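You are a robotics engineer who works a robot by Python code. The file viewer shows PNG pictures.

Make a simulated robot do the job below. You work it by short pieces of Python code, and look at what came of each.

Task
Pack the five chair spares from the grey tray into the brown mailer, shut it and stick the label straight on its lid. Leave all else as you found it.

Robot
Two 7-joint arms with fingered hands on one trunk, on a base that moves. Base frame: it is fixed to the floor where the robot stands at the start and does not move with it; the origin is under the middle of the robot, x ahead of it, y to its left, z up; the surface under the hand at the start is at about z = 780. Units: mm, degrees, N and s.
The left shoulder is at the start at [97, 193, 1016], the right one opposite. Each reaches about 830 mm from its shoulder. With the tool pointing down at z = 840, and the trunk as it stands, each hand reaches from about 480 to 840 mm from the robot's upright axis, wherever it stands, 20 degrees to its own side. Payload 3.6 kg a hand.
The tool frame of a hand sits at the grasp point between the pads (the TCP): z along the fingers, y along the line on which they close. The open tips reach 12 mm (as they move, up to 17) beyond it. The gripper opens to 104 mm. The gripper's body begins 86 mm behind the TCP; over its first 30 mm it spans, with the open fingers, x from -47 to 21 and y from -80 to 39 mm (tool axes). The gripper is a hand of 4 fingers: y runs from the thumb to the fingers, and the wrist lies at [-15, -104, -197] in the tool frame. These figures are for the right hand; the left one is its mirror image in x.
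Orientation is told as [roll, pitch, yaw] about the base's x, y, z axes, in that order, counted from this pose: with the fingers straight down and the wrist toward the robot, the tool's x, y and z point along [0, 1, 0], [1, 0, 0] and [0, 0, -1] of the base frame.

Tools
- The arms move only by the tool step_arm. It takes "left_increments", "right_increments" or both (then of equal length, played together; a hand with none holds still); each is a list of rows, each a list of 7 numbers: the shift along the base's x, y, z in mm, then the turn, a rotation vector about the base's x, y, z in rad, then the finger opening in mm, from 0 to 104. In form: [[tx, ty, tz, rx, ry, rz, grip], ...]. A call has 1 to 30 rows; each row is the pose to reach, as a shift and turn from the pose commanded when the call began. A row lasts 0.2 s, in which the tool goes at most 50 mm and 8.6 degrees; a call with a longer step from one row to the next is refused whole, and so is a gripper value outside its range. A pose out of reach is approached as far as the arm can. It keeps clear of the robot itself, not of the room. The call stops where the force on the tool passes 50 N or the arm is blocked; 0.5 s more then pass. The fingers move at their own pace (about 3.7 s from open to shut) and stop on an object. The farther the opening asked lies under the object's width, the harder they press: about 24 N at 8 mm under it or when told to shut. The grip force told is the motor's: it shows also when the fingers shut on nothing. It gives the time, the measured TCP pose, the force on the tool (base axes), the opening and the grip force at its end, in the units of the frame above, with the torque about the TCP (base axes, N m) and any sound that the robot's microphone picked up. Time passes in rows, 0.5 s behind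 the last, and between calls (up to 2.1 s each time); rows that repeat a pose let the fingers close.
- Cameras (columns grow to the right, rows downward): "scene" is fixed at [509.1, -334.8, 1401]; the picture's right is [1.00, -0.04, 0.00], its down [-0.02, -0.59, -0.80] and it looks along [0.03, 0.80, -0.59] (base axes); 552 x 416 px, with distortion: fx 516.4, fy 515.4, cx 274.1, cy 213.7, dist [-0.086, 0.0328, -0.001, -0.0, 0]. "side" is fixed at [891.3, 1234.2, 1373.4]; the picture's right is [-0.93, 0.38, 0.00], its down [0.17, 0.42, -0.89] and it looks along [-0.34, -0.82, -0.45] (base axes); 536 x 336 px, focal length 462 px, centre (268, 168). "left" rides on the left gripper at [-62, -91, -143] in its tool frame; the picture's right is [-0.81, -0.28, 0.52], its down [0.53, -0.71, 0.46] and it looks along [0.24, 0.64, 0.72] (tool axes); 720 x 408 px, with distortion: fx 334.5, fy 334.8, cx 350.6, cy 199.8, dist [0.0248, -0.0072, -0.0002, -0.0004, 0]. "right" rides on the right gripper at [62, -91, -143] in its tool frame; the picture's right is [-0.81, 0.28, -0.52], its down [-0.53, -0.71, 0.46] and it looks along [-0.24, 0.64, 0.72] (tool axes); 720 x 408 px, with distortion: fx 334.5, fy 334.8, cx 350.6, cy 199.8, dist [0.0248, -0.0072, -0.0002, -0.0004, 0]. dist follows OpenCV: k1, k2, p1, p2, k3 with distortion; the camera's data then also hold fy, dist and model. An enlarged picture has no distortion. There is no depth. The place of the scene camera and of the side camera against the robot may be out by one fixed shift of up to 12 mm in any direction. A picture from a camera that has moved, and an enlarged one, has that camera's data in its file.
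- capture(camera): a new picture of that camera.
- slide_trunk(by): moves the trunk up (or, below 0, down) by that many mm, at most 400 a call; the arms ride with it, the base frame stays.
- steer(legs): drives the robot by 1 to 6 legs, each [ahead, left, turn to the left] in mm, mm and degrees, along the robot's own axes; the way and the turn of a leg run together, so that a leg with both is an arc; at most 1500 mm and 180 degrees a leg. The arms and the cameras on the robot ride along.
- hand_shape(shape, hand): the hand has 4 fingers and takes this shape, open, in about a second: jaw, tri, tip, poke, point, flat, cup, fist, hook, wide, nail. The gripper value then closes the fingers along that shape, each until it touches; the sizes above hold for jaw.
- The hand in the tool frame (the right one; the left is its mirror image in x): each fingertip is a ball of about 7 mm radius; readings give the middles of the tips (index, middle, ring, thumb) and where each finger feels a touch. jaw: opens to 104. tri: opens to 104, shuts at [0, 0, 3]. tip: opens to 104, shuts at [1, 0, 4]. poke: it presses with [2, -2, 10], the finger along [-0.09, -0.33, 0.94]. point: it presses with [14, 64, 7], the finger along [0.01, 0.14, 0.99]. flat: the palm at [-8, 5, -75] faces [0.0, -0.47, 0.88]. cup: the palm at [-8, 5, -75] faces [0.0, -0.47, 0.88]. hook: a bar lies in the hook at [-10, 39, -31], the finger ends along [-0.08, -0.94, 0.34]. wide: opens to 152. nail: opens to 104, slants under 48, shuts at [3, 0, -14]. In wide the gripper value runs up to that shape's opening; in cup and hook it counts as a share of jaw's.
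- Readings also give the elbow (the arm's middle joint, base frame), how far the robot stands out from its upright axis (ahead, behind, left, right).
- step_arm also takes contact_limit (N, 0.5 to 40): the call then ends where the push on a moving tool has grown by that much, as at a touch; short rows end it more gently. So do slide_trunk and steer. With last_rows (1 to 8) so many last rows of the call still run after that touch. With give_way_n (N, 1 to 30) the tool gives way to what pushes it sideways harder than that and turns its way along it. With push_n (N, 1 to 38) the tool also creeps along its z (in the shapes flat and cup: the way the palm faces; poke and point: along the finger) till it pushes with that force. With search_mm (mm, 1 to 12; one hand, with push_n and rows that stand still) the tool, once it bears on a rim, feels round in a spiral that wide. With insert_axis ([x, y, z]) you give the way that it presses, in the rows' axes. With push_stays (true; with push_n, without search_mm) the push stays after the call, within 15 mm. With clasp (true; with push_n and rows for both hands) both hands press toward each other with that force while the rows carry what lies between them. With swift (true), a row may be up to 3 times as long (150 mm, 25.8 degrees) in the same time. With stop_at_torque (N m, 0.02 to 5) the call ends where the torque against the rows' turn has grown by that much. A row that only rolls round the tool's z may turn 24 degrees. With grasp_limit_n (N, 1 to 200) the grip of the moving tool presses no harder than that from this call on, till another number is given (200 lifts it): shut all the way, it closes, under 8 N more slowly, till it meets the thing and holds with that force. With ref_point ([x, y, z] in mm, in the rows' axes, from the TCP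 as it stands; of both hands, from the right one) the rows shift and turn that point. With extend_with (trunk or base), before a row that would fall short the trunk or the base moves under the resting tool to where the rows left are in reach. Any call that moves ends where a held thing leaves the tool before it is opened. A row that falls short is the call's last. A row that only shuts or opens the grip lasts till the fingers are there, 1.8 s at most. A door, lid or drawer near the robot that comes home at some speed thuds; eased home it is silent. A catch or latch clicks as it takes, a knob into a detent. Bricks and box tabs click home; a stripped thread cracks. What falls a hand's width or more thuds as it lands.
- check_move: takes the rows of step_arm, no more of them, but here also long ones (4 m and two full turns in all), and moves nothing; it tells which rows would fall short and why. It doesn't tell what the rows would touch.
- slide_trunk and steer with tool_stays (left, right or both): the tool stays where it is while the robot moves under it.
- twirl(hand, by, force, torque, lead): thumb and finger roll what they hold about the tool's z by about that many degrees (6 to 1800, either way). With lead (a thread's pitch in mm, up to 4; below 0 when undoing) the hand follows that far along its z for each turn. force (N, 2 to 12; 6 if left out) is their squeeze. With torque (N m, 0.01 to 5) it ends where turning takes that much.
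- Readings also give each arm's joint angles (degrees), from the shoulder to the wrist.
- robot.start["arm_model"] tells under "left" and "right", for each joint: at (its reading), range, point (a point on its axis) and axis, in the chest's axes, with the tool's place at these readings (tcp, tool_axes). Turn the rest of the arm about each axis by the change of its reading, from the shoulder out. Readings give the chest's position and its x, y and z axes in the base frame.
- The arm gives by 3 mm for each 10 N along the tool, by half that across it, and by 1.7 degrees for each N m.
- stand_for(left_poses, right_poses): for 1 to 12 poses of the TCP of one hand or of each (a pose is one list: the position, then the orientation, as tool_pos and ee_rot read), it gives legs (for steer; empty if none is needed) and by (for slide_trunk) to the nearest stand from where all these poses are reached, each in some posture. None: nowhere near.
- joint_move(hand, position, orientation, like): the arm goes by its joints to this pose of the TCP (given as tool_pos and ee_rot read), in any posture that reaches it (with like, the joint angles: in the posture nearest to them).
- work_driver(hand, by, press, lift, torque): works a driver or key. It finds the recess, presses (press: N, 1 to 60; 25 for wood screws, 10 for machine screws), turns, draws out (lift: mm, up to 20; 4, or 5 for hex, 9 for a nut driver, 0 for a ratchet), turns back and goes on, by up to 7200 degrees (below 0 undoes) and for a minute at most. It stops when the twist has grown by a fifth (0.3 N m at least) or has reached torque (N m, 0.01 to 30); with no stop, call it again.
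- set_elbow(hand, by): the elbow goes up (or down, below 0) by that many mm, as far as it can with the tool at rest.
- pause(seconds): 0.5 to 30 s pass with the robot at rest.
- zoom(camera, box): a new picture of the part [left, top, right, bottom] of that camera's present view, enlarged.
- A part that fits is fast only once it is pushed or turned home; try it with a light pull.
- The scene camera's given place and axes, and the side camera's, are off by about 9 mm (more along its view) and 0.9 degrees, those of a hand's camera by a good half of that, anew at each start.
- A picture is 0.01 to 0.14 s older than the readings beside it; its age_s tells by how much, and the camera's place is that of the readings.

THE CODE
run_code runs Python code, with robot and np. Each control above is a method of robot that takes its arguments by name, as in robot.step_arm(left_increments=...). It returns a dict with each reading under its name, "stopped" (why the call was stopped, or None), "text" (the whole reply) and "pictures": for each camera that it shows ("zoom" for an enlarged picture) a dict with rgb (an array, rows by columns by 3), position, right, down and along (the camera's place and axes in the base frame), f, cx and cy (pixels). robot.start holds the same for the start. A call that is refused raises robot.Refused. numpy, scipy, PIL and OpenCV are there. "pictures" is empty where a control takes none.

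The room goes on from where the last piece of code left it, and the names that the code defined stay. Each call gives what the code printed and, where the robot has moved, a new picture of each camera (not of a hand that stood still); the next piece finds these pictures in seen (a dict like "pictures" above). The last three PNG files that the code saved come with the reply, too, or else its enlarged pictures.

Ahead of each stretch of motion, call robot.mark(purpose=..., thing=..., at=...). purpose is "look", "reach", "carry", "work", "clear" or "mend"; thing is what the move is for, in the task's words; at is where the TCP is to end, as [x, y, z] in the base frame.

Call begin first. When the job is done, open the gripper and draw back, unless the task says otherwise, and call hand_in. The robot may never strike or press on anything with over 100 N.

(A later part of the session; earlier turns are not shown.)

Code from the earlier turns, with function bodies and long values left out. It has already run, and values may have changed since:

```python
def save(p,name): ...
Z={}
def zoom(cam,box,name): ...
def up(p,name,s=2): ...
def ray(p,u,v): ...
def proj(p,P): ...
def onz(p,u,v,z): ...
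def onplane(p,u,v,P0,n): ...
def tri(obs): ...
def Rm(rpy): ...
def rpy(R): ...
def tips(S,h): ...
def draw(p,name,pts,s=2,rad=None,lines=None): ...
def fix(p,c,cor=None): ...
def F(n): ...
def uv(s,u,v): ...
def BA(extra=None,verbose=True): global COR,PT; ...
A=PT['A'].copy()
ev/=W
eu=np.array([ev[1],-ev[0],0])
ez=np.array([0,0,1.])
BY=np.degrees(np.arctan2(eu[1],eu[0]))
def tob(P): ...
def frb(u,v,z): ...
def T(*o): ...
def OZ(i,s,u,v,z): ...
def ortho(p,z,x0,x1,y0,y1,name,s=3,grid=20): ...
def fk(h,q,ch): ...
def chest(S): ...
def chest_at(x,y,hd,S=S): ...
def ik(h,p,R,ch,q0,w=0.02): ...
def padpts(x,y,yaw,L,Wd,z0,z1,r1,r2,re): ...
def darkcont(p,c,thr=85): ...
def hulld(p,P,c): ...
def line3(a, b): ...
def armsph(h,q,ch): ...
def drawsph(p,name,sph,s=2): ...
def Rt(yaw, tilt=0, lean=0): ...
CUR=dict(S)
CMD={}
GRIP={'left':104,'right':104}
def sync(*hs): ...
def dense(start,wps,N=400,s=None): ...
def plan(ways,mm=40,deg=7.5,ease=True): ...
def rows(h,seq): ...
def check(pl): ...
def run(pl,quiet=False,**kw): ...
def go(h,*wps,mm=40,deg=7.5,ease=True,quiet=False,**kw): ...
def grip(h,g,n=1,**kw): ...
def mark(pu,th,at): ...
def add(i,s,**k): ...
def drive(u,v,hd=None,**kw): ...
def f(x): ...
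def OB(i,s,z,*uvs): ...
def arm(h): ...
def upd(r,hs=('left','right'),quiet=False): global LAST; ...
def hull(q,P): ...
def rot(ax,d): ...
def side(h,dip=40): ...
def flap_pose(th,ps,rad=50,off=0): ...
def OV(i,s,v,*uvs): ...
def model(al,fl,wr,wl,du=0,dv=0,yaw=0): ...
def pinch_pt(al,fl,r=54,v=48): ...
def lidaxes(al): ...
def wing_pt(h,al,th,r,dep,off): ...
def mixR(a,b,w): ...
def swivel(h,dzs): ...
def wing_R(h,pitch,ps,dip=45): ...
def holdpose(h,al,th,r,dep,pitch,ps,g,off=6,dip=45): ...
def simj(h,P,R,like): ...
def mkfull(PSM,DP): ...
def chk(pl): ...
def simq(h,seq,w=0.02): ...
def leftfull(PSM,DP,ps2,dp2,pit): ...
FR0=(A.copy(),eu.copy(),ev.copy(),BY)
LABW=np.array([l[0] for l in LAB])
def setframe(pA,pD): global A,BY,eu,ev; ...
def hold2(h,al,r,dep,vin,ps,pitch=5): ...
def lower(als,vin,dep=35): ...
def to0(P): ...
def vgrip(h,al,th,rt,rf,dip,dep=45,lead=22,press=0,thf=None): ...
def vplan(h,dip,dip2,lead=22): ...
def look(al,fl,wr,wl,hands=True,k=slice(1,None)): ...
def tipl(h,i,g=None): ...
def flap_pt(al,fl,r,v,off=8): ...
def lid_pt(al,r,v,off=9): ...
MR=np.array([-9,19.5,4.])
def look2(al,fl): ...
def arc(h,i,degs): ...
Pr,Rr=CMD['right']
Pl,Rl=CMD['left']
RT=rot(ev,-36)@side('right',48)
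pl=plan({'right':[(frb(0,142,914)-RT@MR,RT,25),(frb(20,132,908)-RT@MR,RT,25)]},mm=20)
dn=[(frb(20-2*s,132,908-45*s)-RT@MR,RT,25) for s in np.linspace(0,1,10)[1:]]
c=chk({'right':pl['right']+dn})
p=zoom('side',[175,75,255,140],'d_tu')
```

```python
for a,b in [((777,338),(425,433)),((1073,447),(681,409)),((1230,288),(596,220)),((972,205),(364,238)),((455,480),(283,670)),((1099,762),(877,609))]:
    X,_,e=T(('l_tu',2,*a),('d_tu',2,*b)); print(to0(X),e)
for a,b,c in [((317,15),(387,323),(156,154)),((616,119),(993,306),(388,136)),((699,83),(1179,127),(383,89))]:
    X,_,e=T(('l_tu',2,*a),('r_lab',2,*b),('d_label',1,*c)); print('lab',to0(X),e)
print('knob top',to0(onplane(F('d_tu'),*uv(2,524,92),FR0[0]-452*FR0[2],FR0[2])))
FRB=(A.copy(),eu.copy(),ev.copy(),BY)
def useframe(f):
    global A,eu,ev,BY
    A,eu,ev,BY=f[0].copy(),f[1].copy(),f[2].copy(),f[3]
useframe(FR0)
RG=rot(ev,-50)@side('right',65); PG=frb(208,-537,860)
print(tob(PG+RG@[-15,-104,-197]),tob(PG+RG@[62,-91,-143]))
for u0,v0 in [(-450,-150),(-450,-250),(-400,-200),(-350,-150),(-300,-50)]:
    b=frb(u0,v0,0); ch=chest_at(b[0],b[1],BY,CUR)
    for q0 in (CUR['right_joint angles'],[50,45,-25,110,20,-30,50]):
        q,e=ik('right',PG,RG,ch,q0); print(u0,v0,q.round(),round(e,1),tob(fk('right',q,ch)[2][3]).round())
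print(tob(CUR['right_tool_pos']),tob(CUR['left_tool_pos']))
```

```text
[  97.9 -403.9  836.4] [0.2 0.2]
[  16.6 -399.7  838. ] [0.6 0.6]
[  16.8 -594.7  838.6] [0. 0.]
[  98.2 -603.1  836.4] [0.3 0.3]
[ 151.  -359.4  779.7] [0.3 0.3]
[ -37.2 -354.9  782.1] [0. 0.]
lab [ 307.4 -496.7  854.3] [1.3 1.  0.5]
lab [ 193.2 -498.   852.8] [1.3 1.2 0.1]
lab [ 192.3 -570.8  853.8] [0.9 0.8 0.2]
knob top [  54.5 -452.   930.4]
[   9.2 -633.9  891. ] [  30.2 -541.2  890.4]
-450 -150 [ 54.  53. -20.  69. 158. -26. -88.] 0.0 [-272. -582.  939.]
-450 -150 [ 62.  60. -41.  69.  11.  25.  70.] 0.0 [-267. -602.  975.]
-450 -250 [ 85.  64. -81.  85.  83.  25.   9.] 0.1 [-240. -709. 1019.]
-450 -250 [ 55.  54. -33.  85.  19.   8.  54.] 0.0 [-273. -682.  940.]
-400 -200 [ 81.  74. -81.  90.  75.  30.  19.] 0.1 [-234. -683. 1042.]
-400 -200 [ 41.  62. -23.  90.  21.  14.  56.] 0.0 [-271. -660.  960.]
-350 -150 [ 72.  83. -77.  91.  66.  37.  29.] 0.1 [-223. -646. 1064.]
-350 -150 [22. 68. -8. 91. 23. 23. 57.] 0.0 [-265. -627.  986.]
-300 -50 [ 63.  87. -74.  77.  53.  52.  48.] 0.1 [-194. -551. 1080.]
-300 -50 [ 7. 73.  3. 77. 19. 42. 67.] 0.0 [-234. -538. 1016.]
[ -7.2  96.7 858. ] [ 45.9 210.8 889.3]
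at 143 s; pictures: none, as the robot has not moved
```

```python
Pr,Rr=CMD['right']; Pl,Rl=CMD['left']
RG=rot(ev,-50)@side('right',60); RLp=rot(ez,-8)@side('left',55)
pl=plan({'right':[(Pr+ez*30,Rr,25),(frb(45,-40,990),mixR(Rr,RG,.5),25)],'left':[(Pl+ez*25+ev*10,Rl,50),(frb(60,400,965),RLp,14)]},mm=32)
c=chk(pl); print(c)
if c.startswith('every'):
    mark('clear','mailer lid',frb(45,-40,990)); r=run(pl)
    zoom('side',[180,150,300,255],'d_13'); draw(F('d_13'),'d_13',[],s=2)
```

```text
every row is in reach
t 145.0 stopped: - | 
  right box [ 46.  -40.5 989.8] rot [36.1, -42.7, -3.7] F [-0.2, 0.0, 0.1] w 26.2 g 0.1 q [72, 84, -57, 134, 150, 17, -48] elb [-325, -386, 1080]
  left box [ 62.2 398.4 966. ] rot [-34.9, 0.1, -17.1] F [-0.2, -0.2, -0.9] w 16.5 g 3.3 q [7, 135, -9, 104, 28, 30, 125] elb [-253, 534, 1294]
at 145 s; pictures: scene, right, left, side, d_13.png
```

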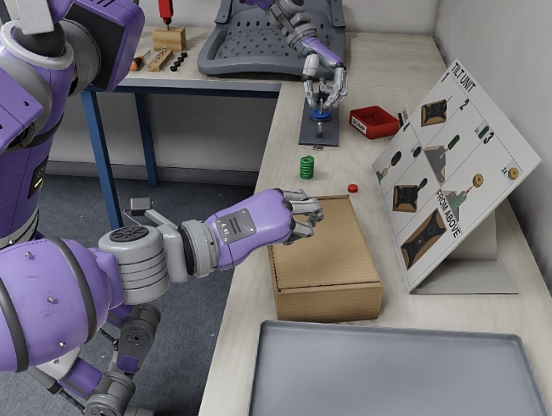

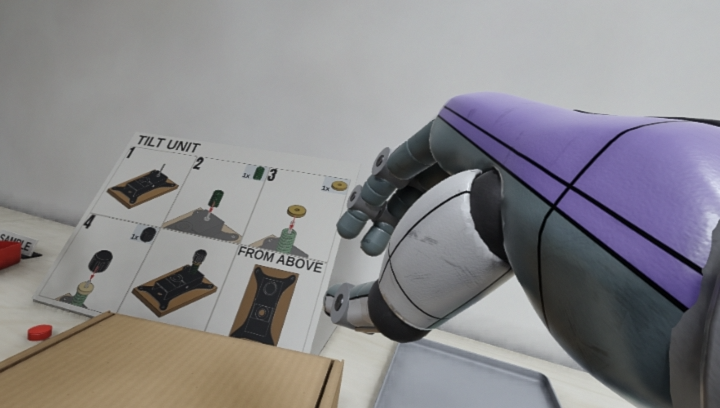

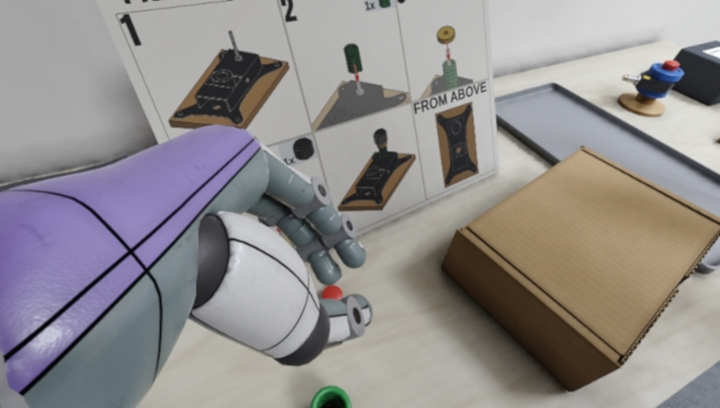

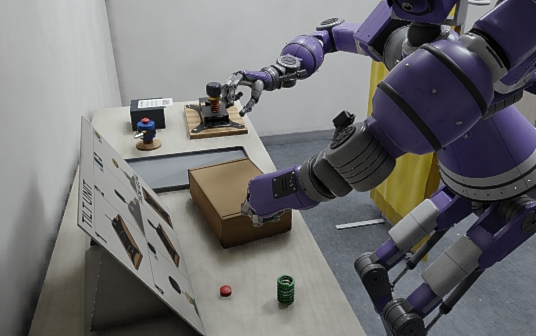

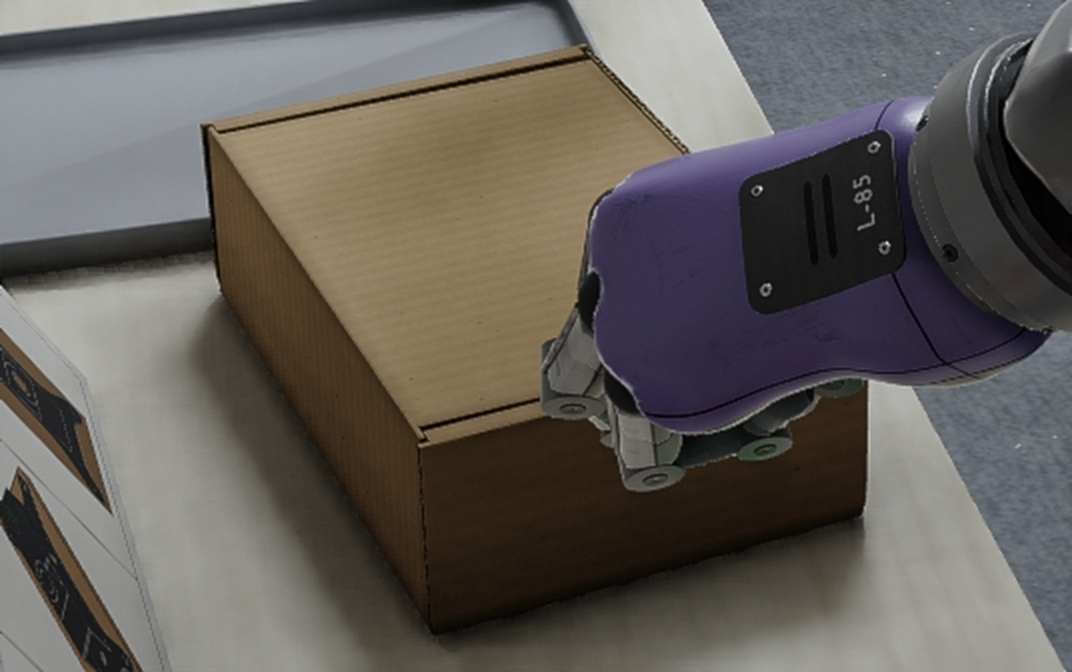

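```python
zoom('left',[430,130,720,400],'l_bx'); zoom('scene',[250,180,400,330],'s_bx'); Z['d_bx']=Z['d_13']
draw(F('l_bx'),'l_bx',[],s=2); draw(F('s_bx'),'s_bx',[],s=2)
mark('reach','label',frb(68,-305,990))
r=drive(-430,-150)
PG=frb(208,-536,860)
pl=plan({'right':[(frb(130,-440,1000),RG,26),(frb(165,-530,960),RG,26),(frb(176,-536,880),RG,26)]},mm=32)
print(chk({'right':pl['right']+[(frb(216,-536,855),RG,26)]}))
```

```text
t 148.0 stopped: - | 
  left box [ 82.5 131.5 964.7] rot [-34.9, 0.1, -17.1] F [-0.2, 0.5, 0.5] w 14.1 g 0.0 q [7, 135, -9, 104, 28, 30, 125] elb [-232, 267, 1296]
  right box [  66.7 -307.5  990.4] rot [35.8, -42.7, -3.8] F [-0.5, 0.2, 0.8] w 26.2 g 0.1 q [72, 84, -57, 134, 150, 17, -48] elb [-304, -651, 1081]
base [-430.  -146.5    0. ] -9.2
every row is in reach
at 148 s; pictures: scene, right, left, side, l_bx.png, s_bx.png
```

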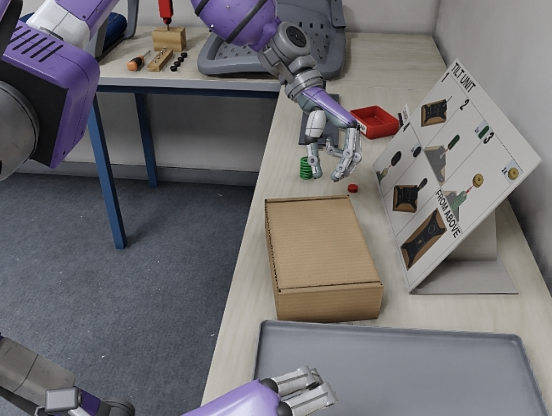

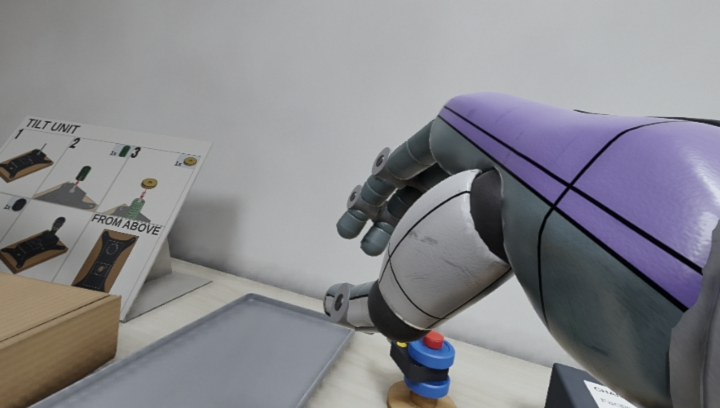

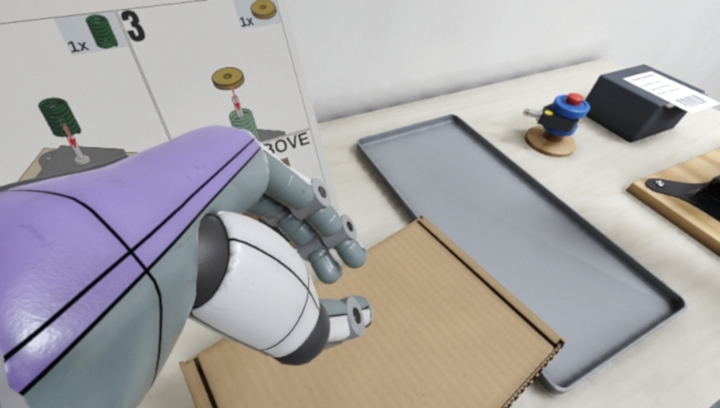

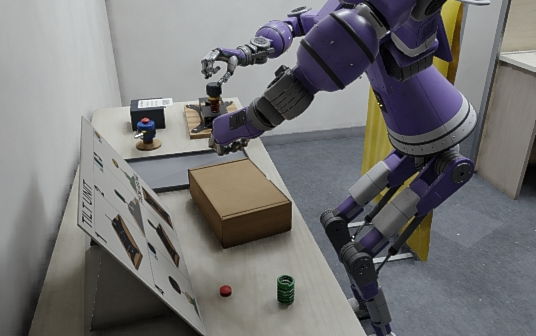

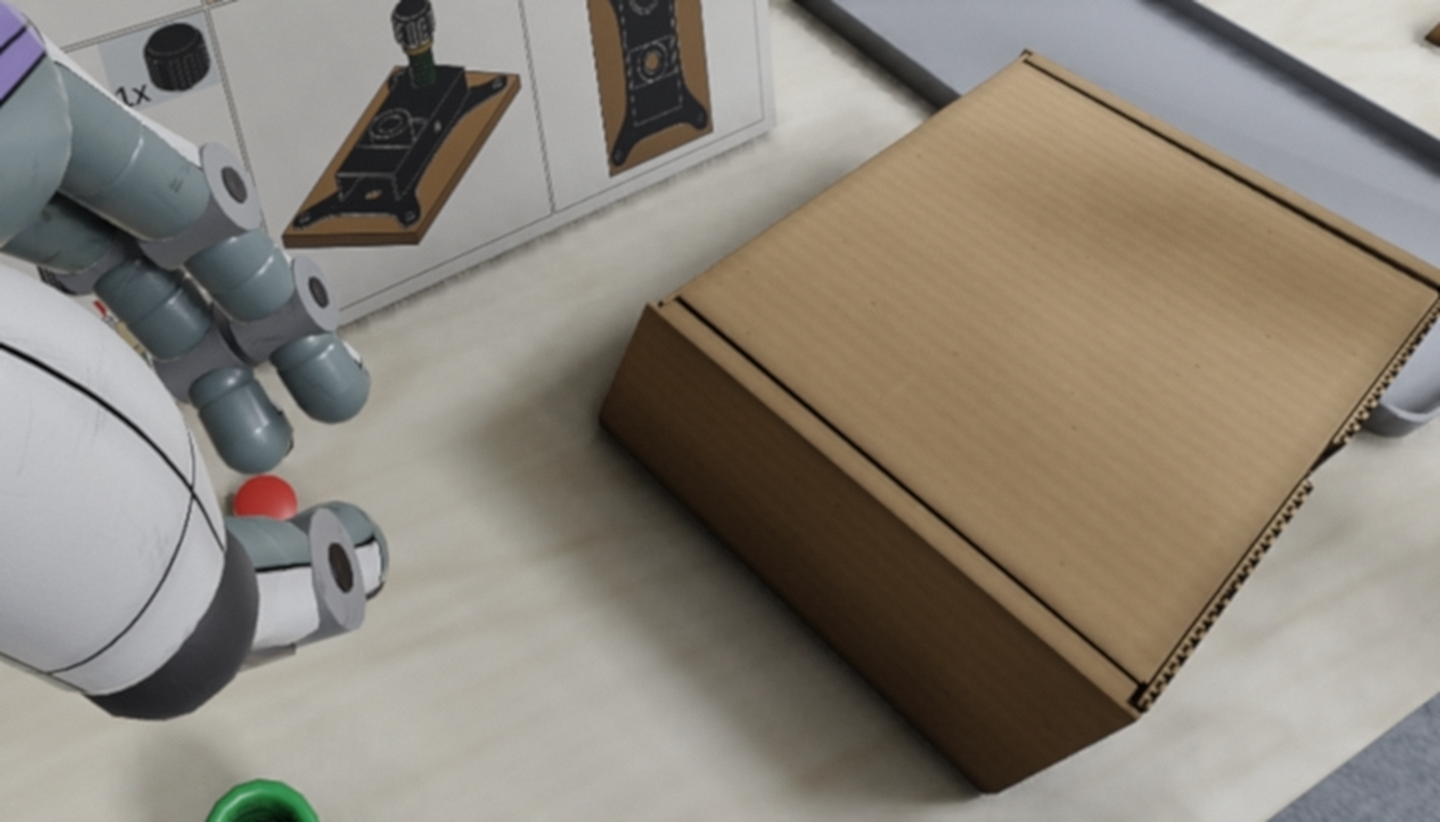

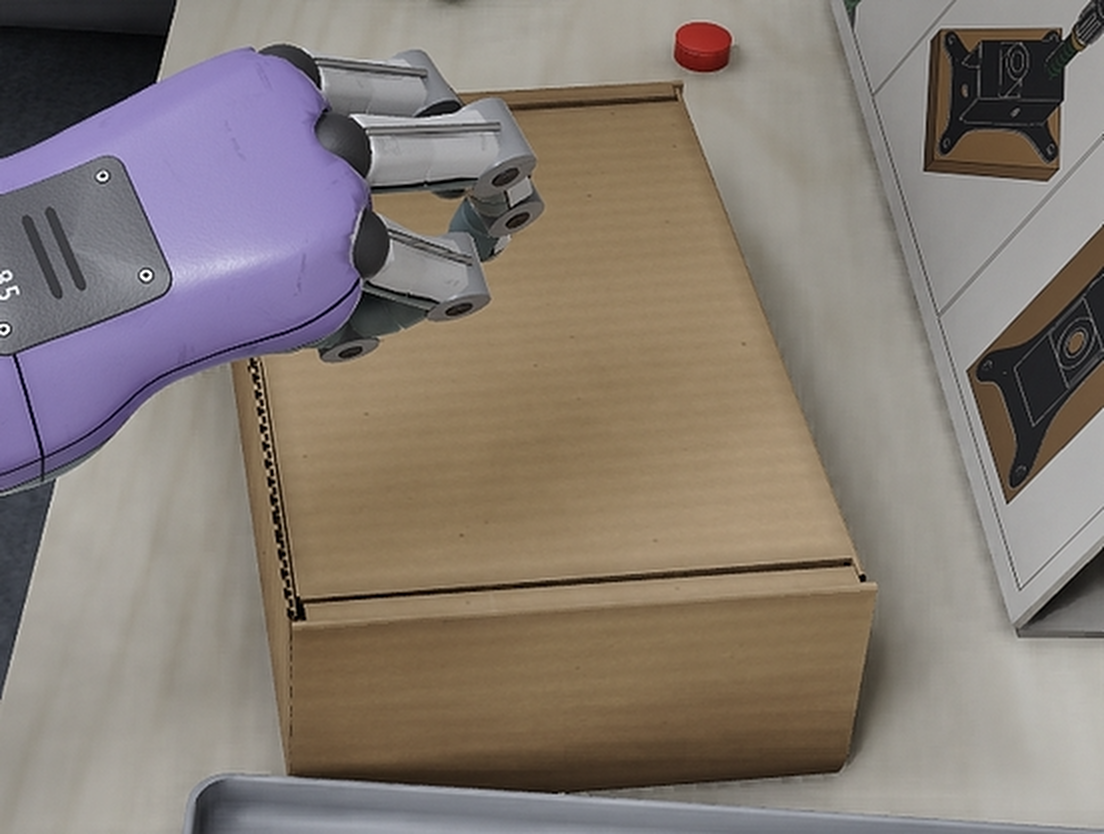

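```python
mark('reach','label',PG)
pl=plan({'right':[(frb(130,-440,1000),RG,28),(frb(165,-530,960),RG,28),(frb(178,-536,868),RG,28)]},mm=32)
r=run(pl); print(tob(tips(CUR,'right'))); print(arm('right')[[0,2,3,6,8]])
zoom('right',[200,120,520,400],'r_f'); draw(F('r_f'),'r_f',list(LABW),s=2)
zoom('side',[120,70,240,140],'d_f'); draw(F('d_f'),'d_f',[],s=2)
```

```text
t 150.9 stopped: - | 
  right box [ 177.1 -535.   868.2] rot [30.3, -50.1, -9.1] F [-0.3, 0.5, 0.6] w 28.7 g 0.0 q [63, 72, -55, 77, 37, 33, 56] elb [-276, -630, 1019]
[[ 190.5 -525.7  884.8]
 [ 196.6 -541.   879.9]
 [ 145.6 -584.6  886. ]
 [ 164.9 -533.1  849.9]]
[[ -16.1 -649.   892.3   45. ]
 [-106.9 -653.   934.    62. ]
 [-143.2 -654.6  950.7   65. ]
 [-276.5 -631.9 1017.7   58. ]
 [  34.3 -627.   893.3   42. ]]
at 151 s; pictures: scene, right, side, r_f.png, d_f.png
```

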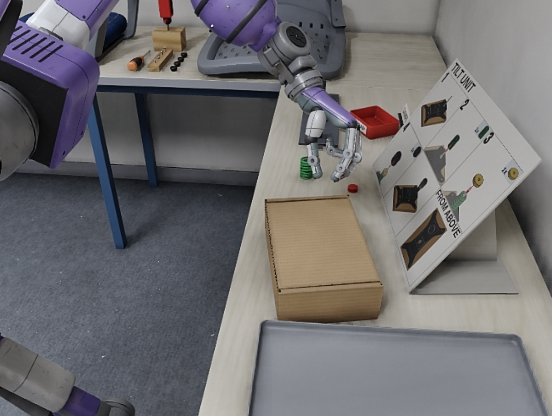

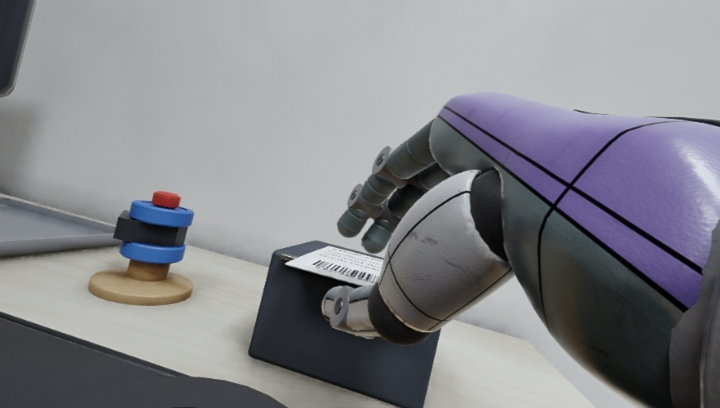

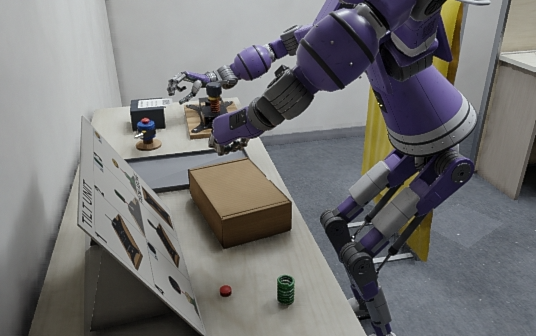

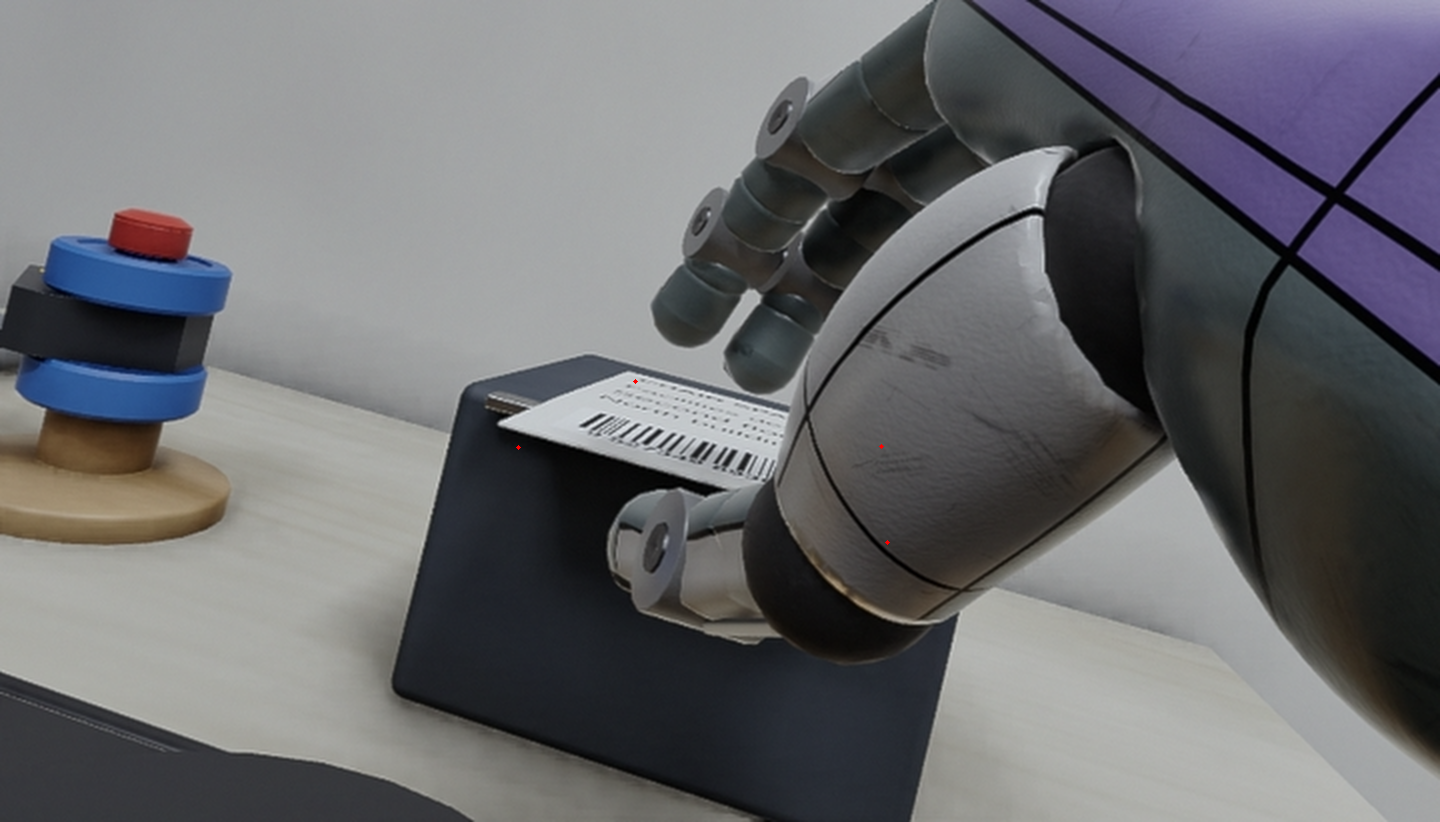

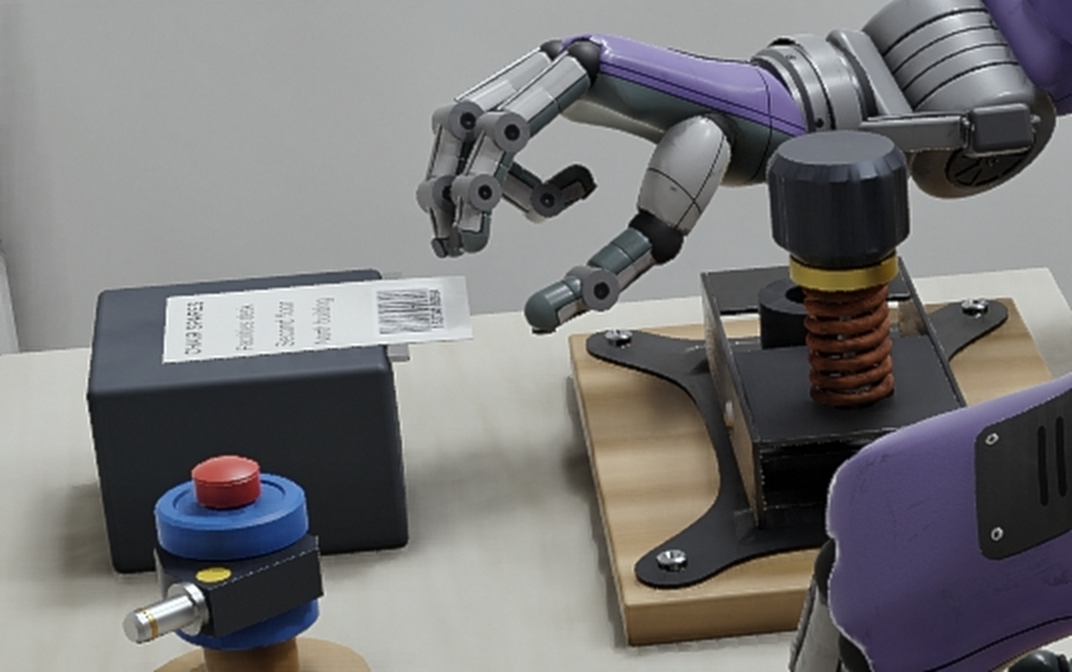

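```python
print(T(('r_f',2,498,424),('d_f',2,472,338))[1:],T(('r_f',2,626,372),('d_f',2,164,361))[1:],T(('r_f',2,486,399),('d_f',2,410,354))[1:])
print('thumb',T(('r_f',2,655,540),('d_f',2,545,311))[1:])
```

```text
(array([ 193.6, -495. ,  854.4]), array([0.3, 0.3])) (array([ 307.1, -495.1,  855. ]), array([0.1, 0.1])) (array([ 217.2, -483.5,  853.9]), array([0.2, 0.2]))
thumb (array([ 164.3, -534.4,  849.5]), array([0.5, 0.5]))
at 151 s; pictures: none, as the robot has not moved
```

```python
off=CMD['right'][0]-np.array(CUR['right_tool_pos'])
r=go('right',(frb(190,-534.5,861.5)+off,RG,28),(frb(215,-534.5,862)+off,RG,28),mm=10,contact_limit=5)
print(tob(tips(CUR,'right')))
zoom('side',[125,80,205,130],'d_f'); draw(F('d_f'),'d_f0',[],s=2)
if not r['stopped']:
    r=run({'right':[(frb(215-9*s,-534.5,862+1.5*s)+off,RG,g) for s,g in ((.2,23),(.4,17),(.6,12),(.8,0),(1,0),(1,0),(1,0))]},grasp_limit_n=12)
    print(tob(tips(CUR,'right')))
    zoom('side',[125,80,205,130],'d_f'); draw(F('d_f'),'d_f',[],s=2)
    zoom('right',[220,160,460,360],'r_f'); draw(F('r_f'),'r_f',[],s=1)
```

```text
t 152.8 stopped: - | 
  right box [ 216.9 -535.6  861.3] rot [30.3, -50.1, -9.1] F [-0.4, 0.8, 0.0] w 28.7 g 0.1 q [72, 64, -60, 66, 28, 34, 64] elb [-238, -611, 1004]
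[[ 230.3 -526.3  877.9]
 [ 236.4 -541.6  873. ]
 [ 185.4 -585.2  879.1]
 [ 204.7 -533.7  843. ]]
t 154.7 stopped: - | right_touch: [[6.8, -2.3, 6.1], [-10.6, 5.6, 10.3], -, [1.7, -5.6, -4.1]]
  right box [ 206.3 -535.4  864.2] rot [30.2, -50.1, -9.1] F [0.22, -0.03, 0.97] w 4.5 g 11.8 q [70, 66, -58, 69, 30, 34, 62] elb [-248, -616, 1005]
[[ 207.9 -526.5  869. ]
 [ 217.1 -540.4  865.2]
 [ 174.6 -584.9  882.1]
 [ 201.1 -534.7  855.1]]
at 155 s; pictures: scene, right, side, d_f0.png, d_f.png, r_f.png
```

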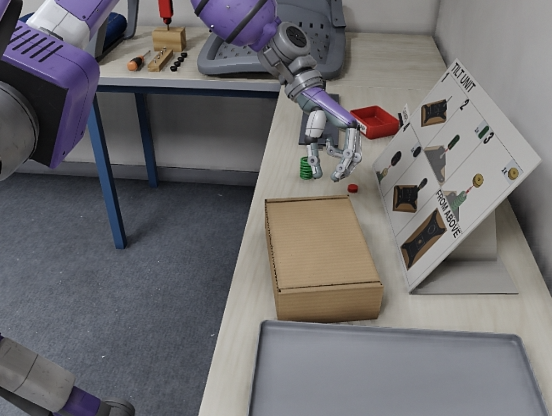

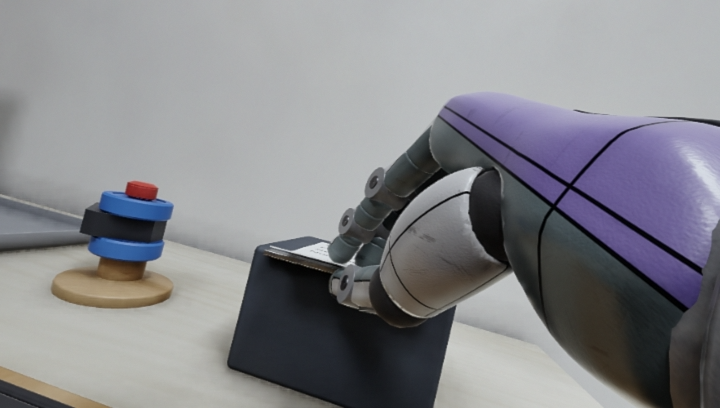

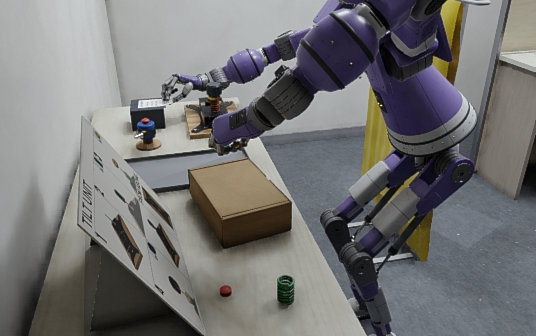

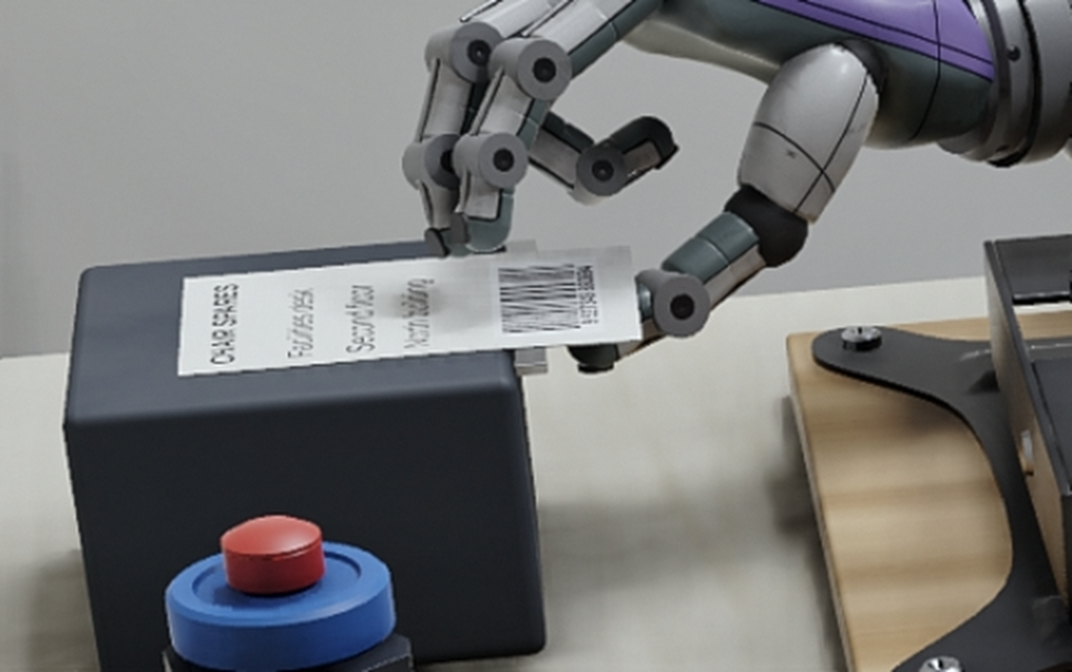

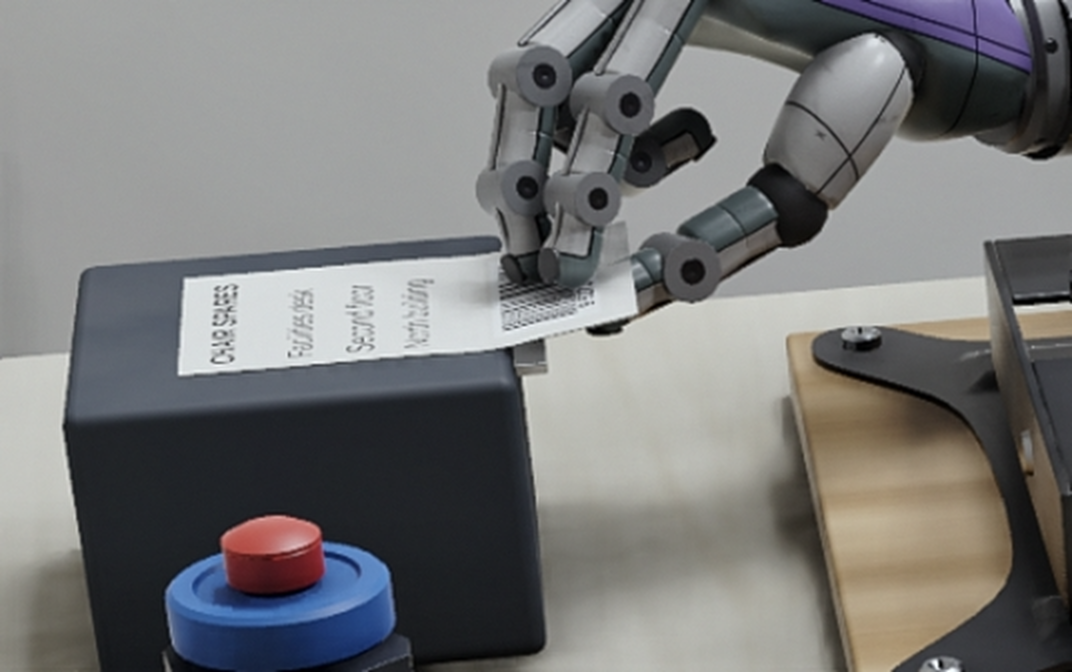

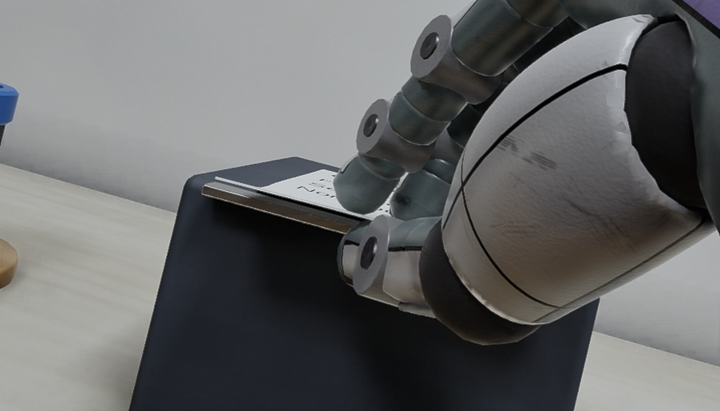

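```python
P0=CMD['right'][0]
mark('work','label',P0+eu*27+ez*80)
r=go('right',(P0+eu*4+ez*12,RG,0),(P0+eu*14+ez*40,RG,0),mm=6,contact_limit=6)
print(tob(tips(CUR,'right')))
zoom('side',[125,70,205,125],'d_f'); draw(F('d_f'),'d_f',[],s=2)
```

```text
t 156.9 stopped: - | right_touch: [[9.1, -1.1, 2.7], [-9.2, -0.5, 3.0], -, [-0.5, -2.2, 3.6]]
  right box [ 222.1 -535.4  901.8] rot [30.2, -49.9, -9.1] F [0.0, 0.4, -1.0] w 0.9 g 8.4 q [76, 68, -60, 71, 26, 30, 68] elb [-243, -624, 1018]
[[ 223.7 -526.5  906.6]
 [ 229.9 -541.6  899.9]
 [ 186.2 -590.1  926.7]
 [ 219.  -533.8  895.3]]
at 157 s; pictures: scene, right, side, d_f.png
```

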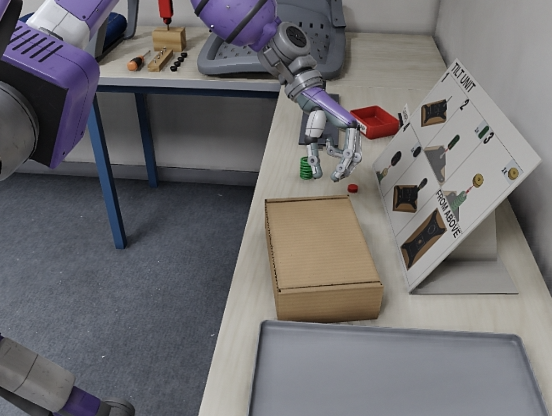

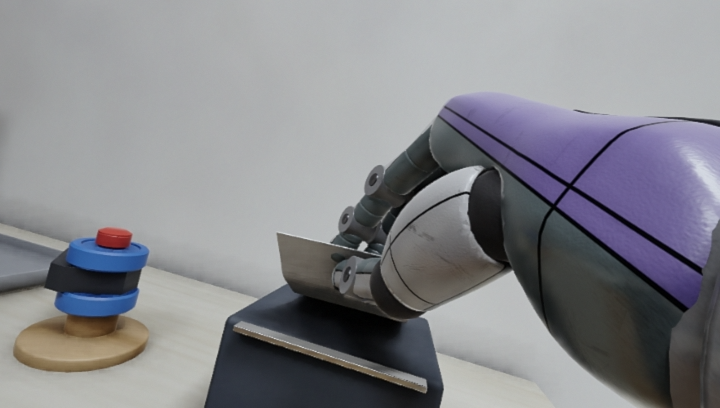

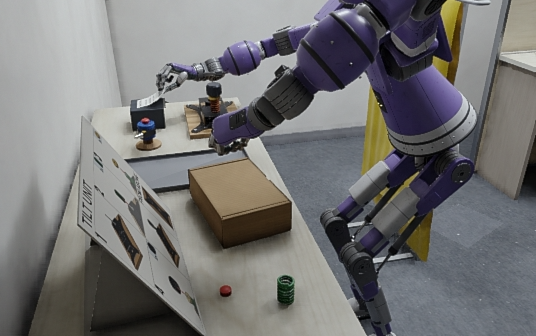

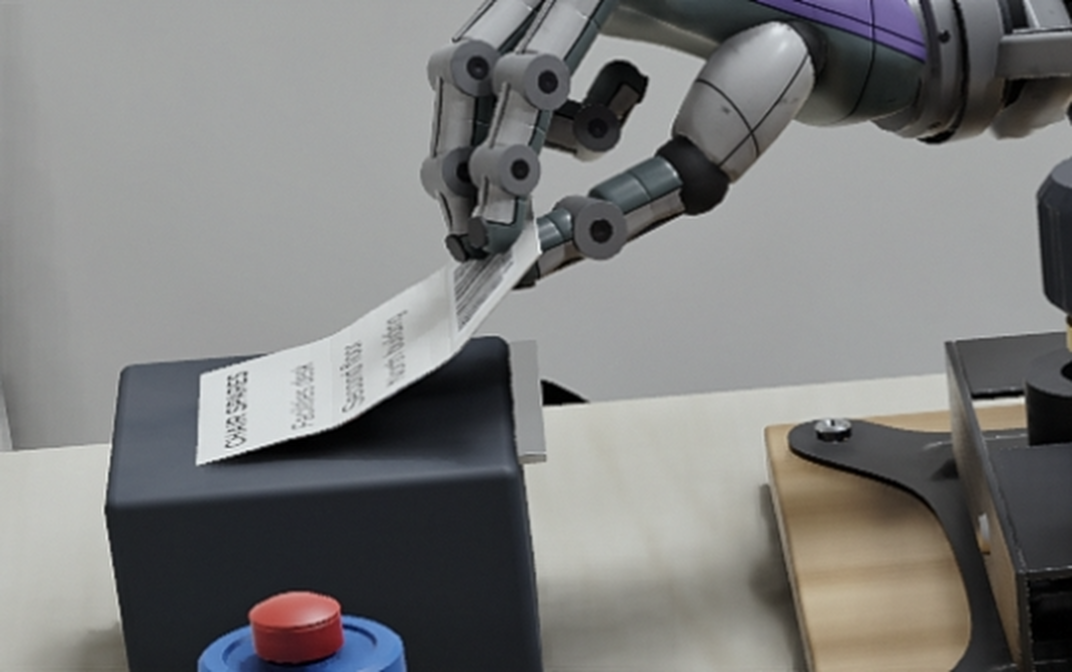

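```python
mark('carry','label',frb(225,-500,1000))
r=go('right',(P0+eu*27+ez*78,RG,0),mm=9,contact_limit=6,quiet=True)
if not r['stopped']: r=go('right',(frb(232,-528,975),RG,0),(frb(222,-490,1005),RG,0),mm=18)
zoom('side',[125,40,225,125],'d_f'); draw(F('d_f'),'d_f',[],s=2)
zoom('right',[220,170,480,408],'r_f'); draw(F('r_f'),'r_f',[],s=2)
Z['l_f']=robot.capture(camera='left')['pictures']['left']; draw(F('l_f'),'l_f',[],s=1)
```

```text
t 159.0 stopped: - | right_touch: [[8.4, -0.8, 2.1], [-9.5, -1.3, 3.7], -, [-0.4, -2.1, 2.8]]
t 160.6 stopped: - | right_touch: [[7.9, -0.9, 2.3], [-9.6, -0.3, 3.0], -, [-0.5, -1.9, 3.1]]
  right box [ 221.5 -494.8 1005.9] rot [30.1, -49.9, -9.1] F [0.3, 0.1, 1.2] w 1.1 g 8.5 q [87, 75, -62, 89, 21, 13, 79] elb [-259, -635, 1059]
at 161 s; pictures: scene, right, side, d_f.png, r_f.png, l_f.png
```

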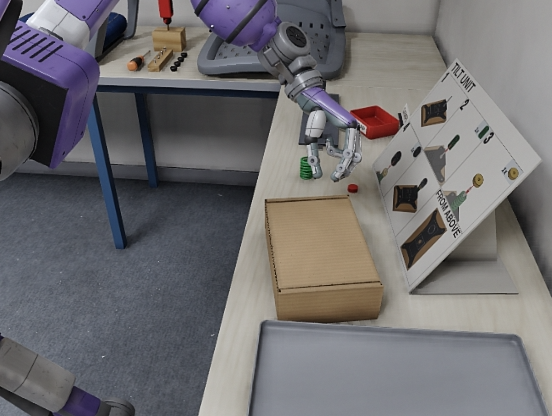

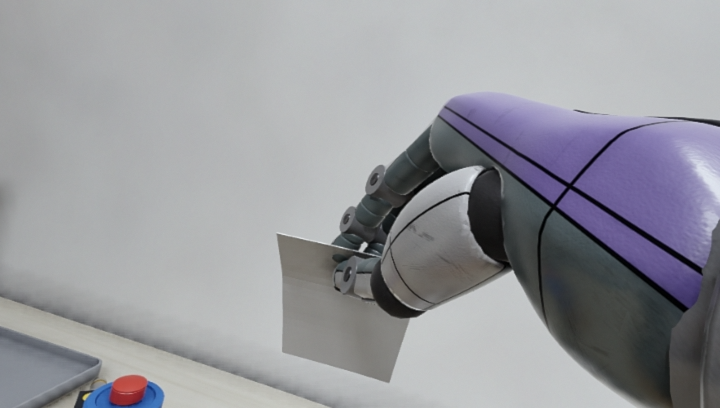

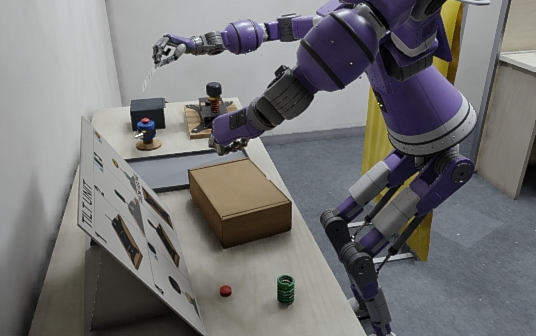

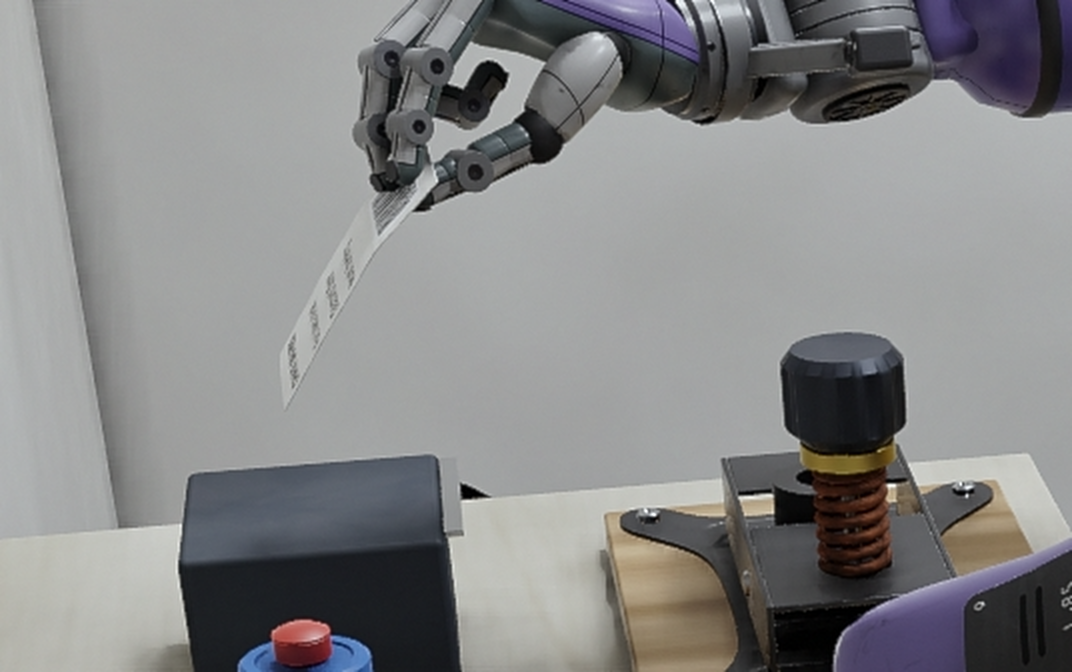

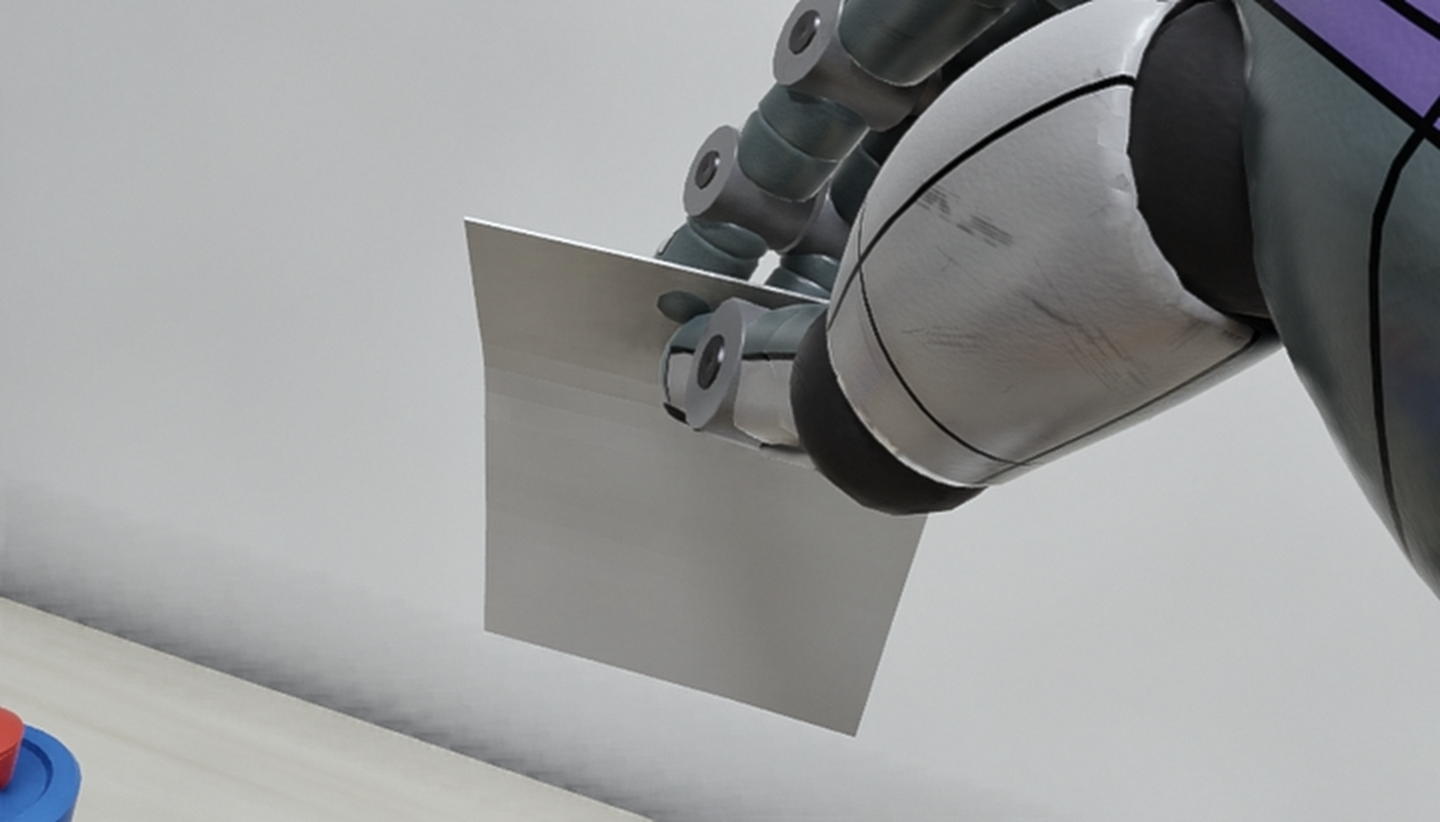

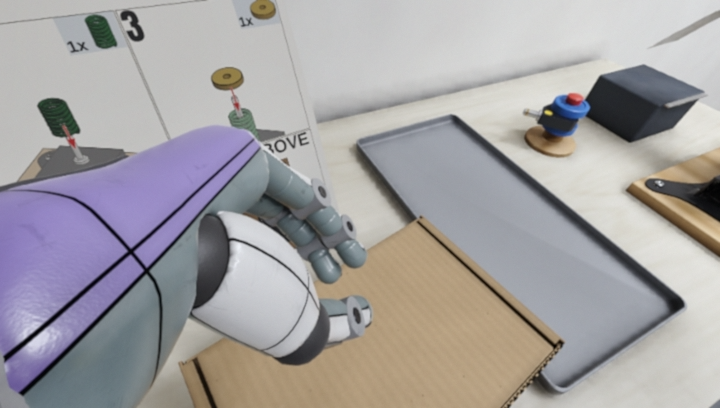

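```python
Pt,Rt_=np.array(CUR['right_tool_pos']),Rm(CUR['right_ee_rot'])
LC={}
for k,a,b in [('fl',(485,630),(285,410)),('fr',(856,737),(279,356)),('nl',(465,218),(438,183))]:
    X,Xb,e=T(('r_f',2,*a),('d_f',2,*b)); LC[k]=Rt_.T@(X-Pt); print(k,Xb,e,LC[k])
zoom('scene',[250,180,400,330],'s_bx2'); zoom('side',[180,150,300,255],'d_bx2')
BC={}
BC['A']=T(('s_bx',2,293,626),('d_bx',2,587,44),('l_f',1,565,343))
BC['B']=T(('s_bx',2,876,586),('d_bx',2,202,124),('l_bx',2,1028,50),('l_f',1,421,215))
BC['C']=T(('s_bx',2,682,81),('d_bx',2,420,446),('l_bx',2,648,305))
BC['D']=T(('l_bx',2,1138,717),('s_13',2,237,152))
for k,v in BC.items(): print(k,v[0],v[2])
useframe(FRB)
for k,v in BC.items(): print(k,tob(v[0]))
print(BY)
draw(F('s_bx2'),'s_bx2',[],s=1.5,lines=model(0,90,90,90)[::4]); draw(F('d_bx2'),'d_bx2',[],s=1.5,lines=model(0,90,90,90)[::4])
```

```text
fl [ 282.4 -451.4  922.4] [0.6 0.6] [-12.8 -24.6 108.6]
fr [ 285.6 -527.6  922.9] [0.9 0.9] [-79.8 -22.2  72.2]
nl [ 211.7 -452.6 1010.9] [1.2 1.2] [41.8 -2.5 11.9]
A [541.9 223.6 854.2] [0.6 1.3 1.3]
B [702.6 230.5 854.3] [0.8 0.7 0.9 1.6]
C [690.6 478.7 854.6] [0.3 0.6 0.7]
D [529.8 471.  855.1] [0.3 0.3]
A [  1.3   0.8 854.2]
B [162.2   1.6 854.3]
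C [159.6 250.1 854.6]
D [ -1.3 248.6 855.1]
2.184645747209165
at 161 s; pictures: s_bx2.png, d_bx2.png
```

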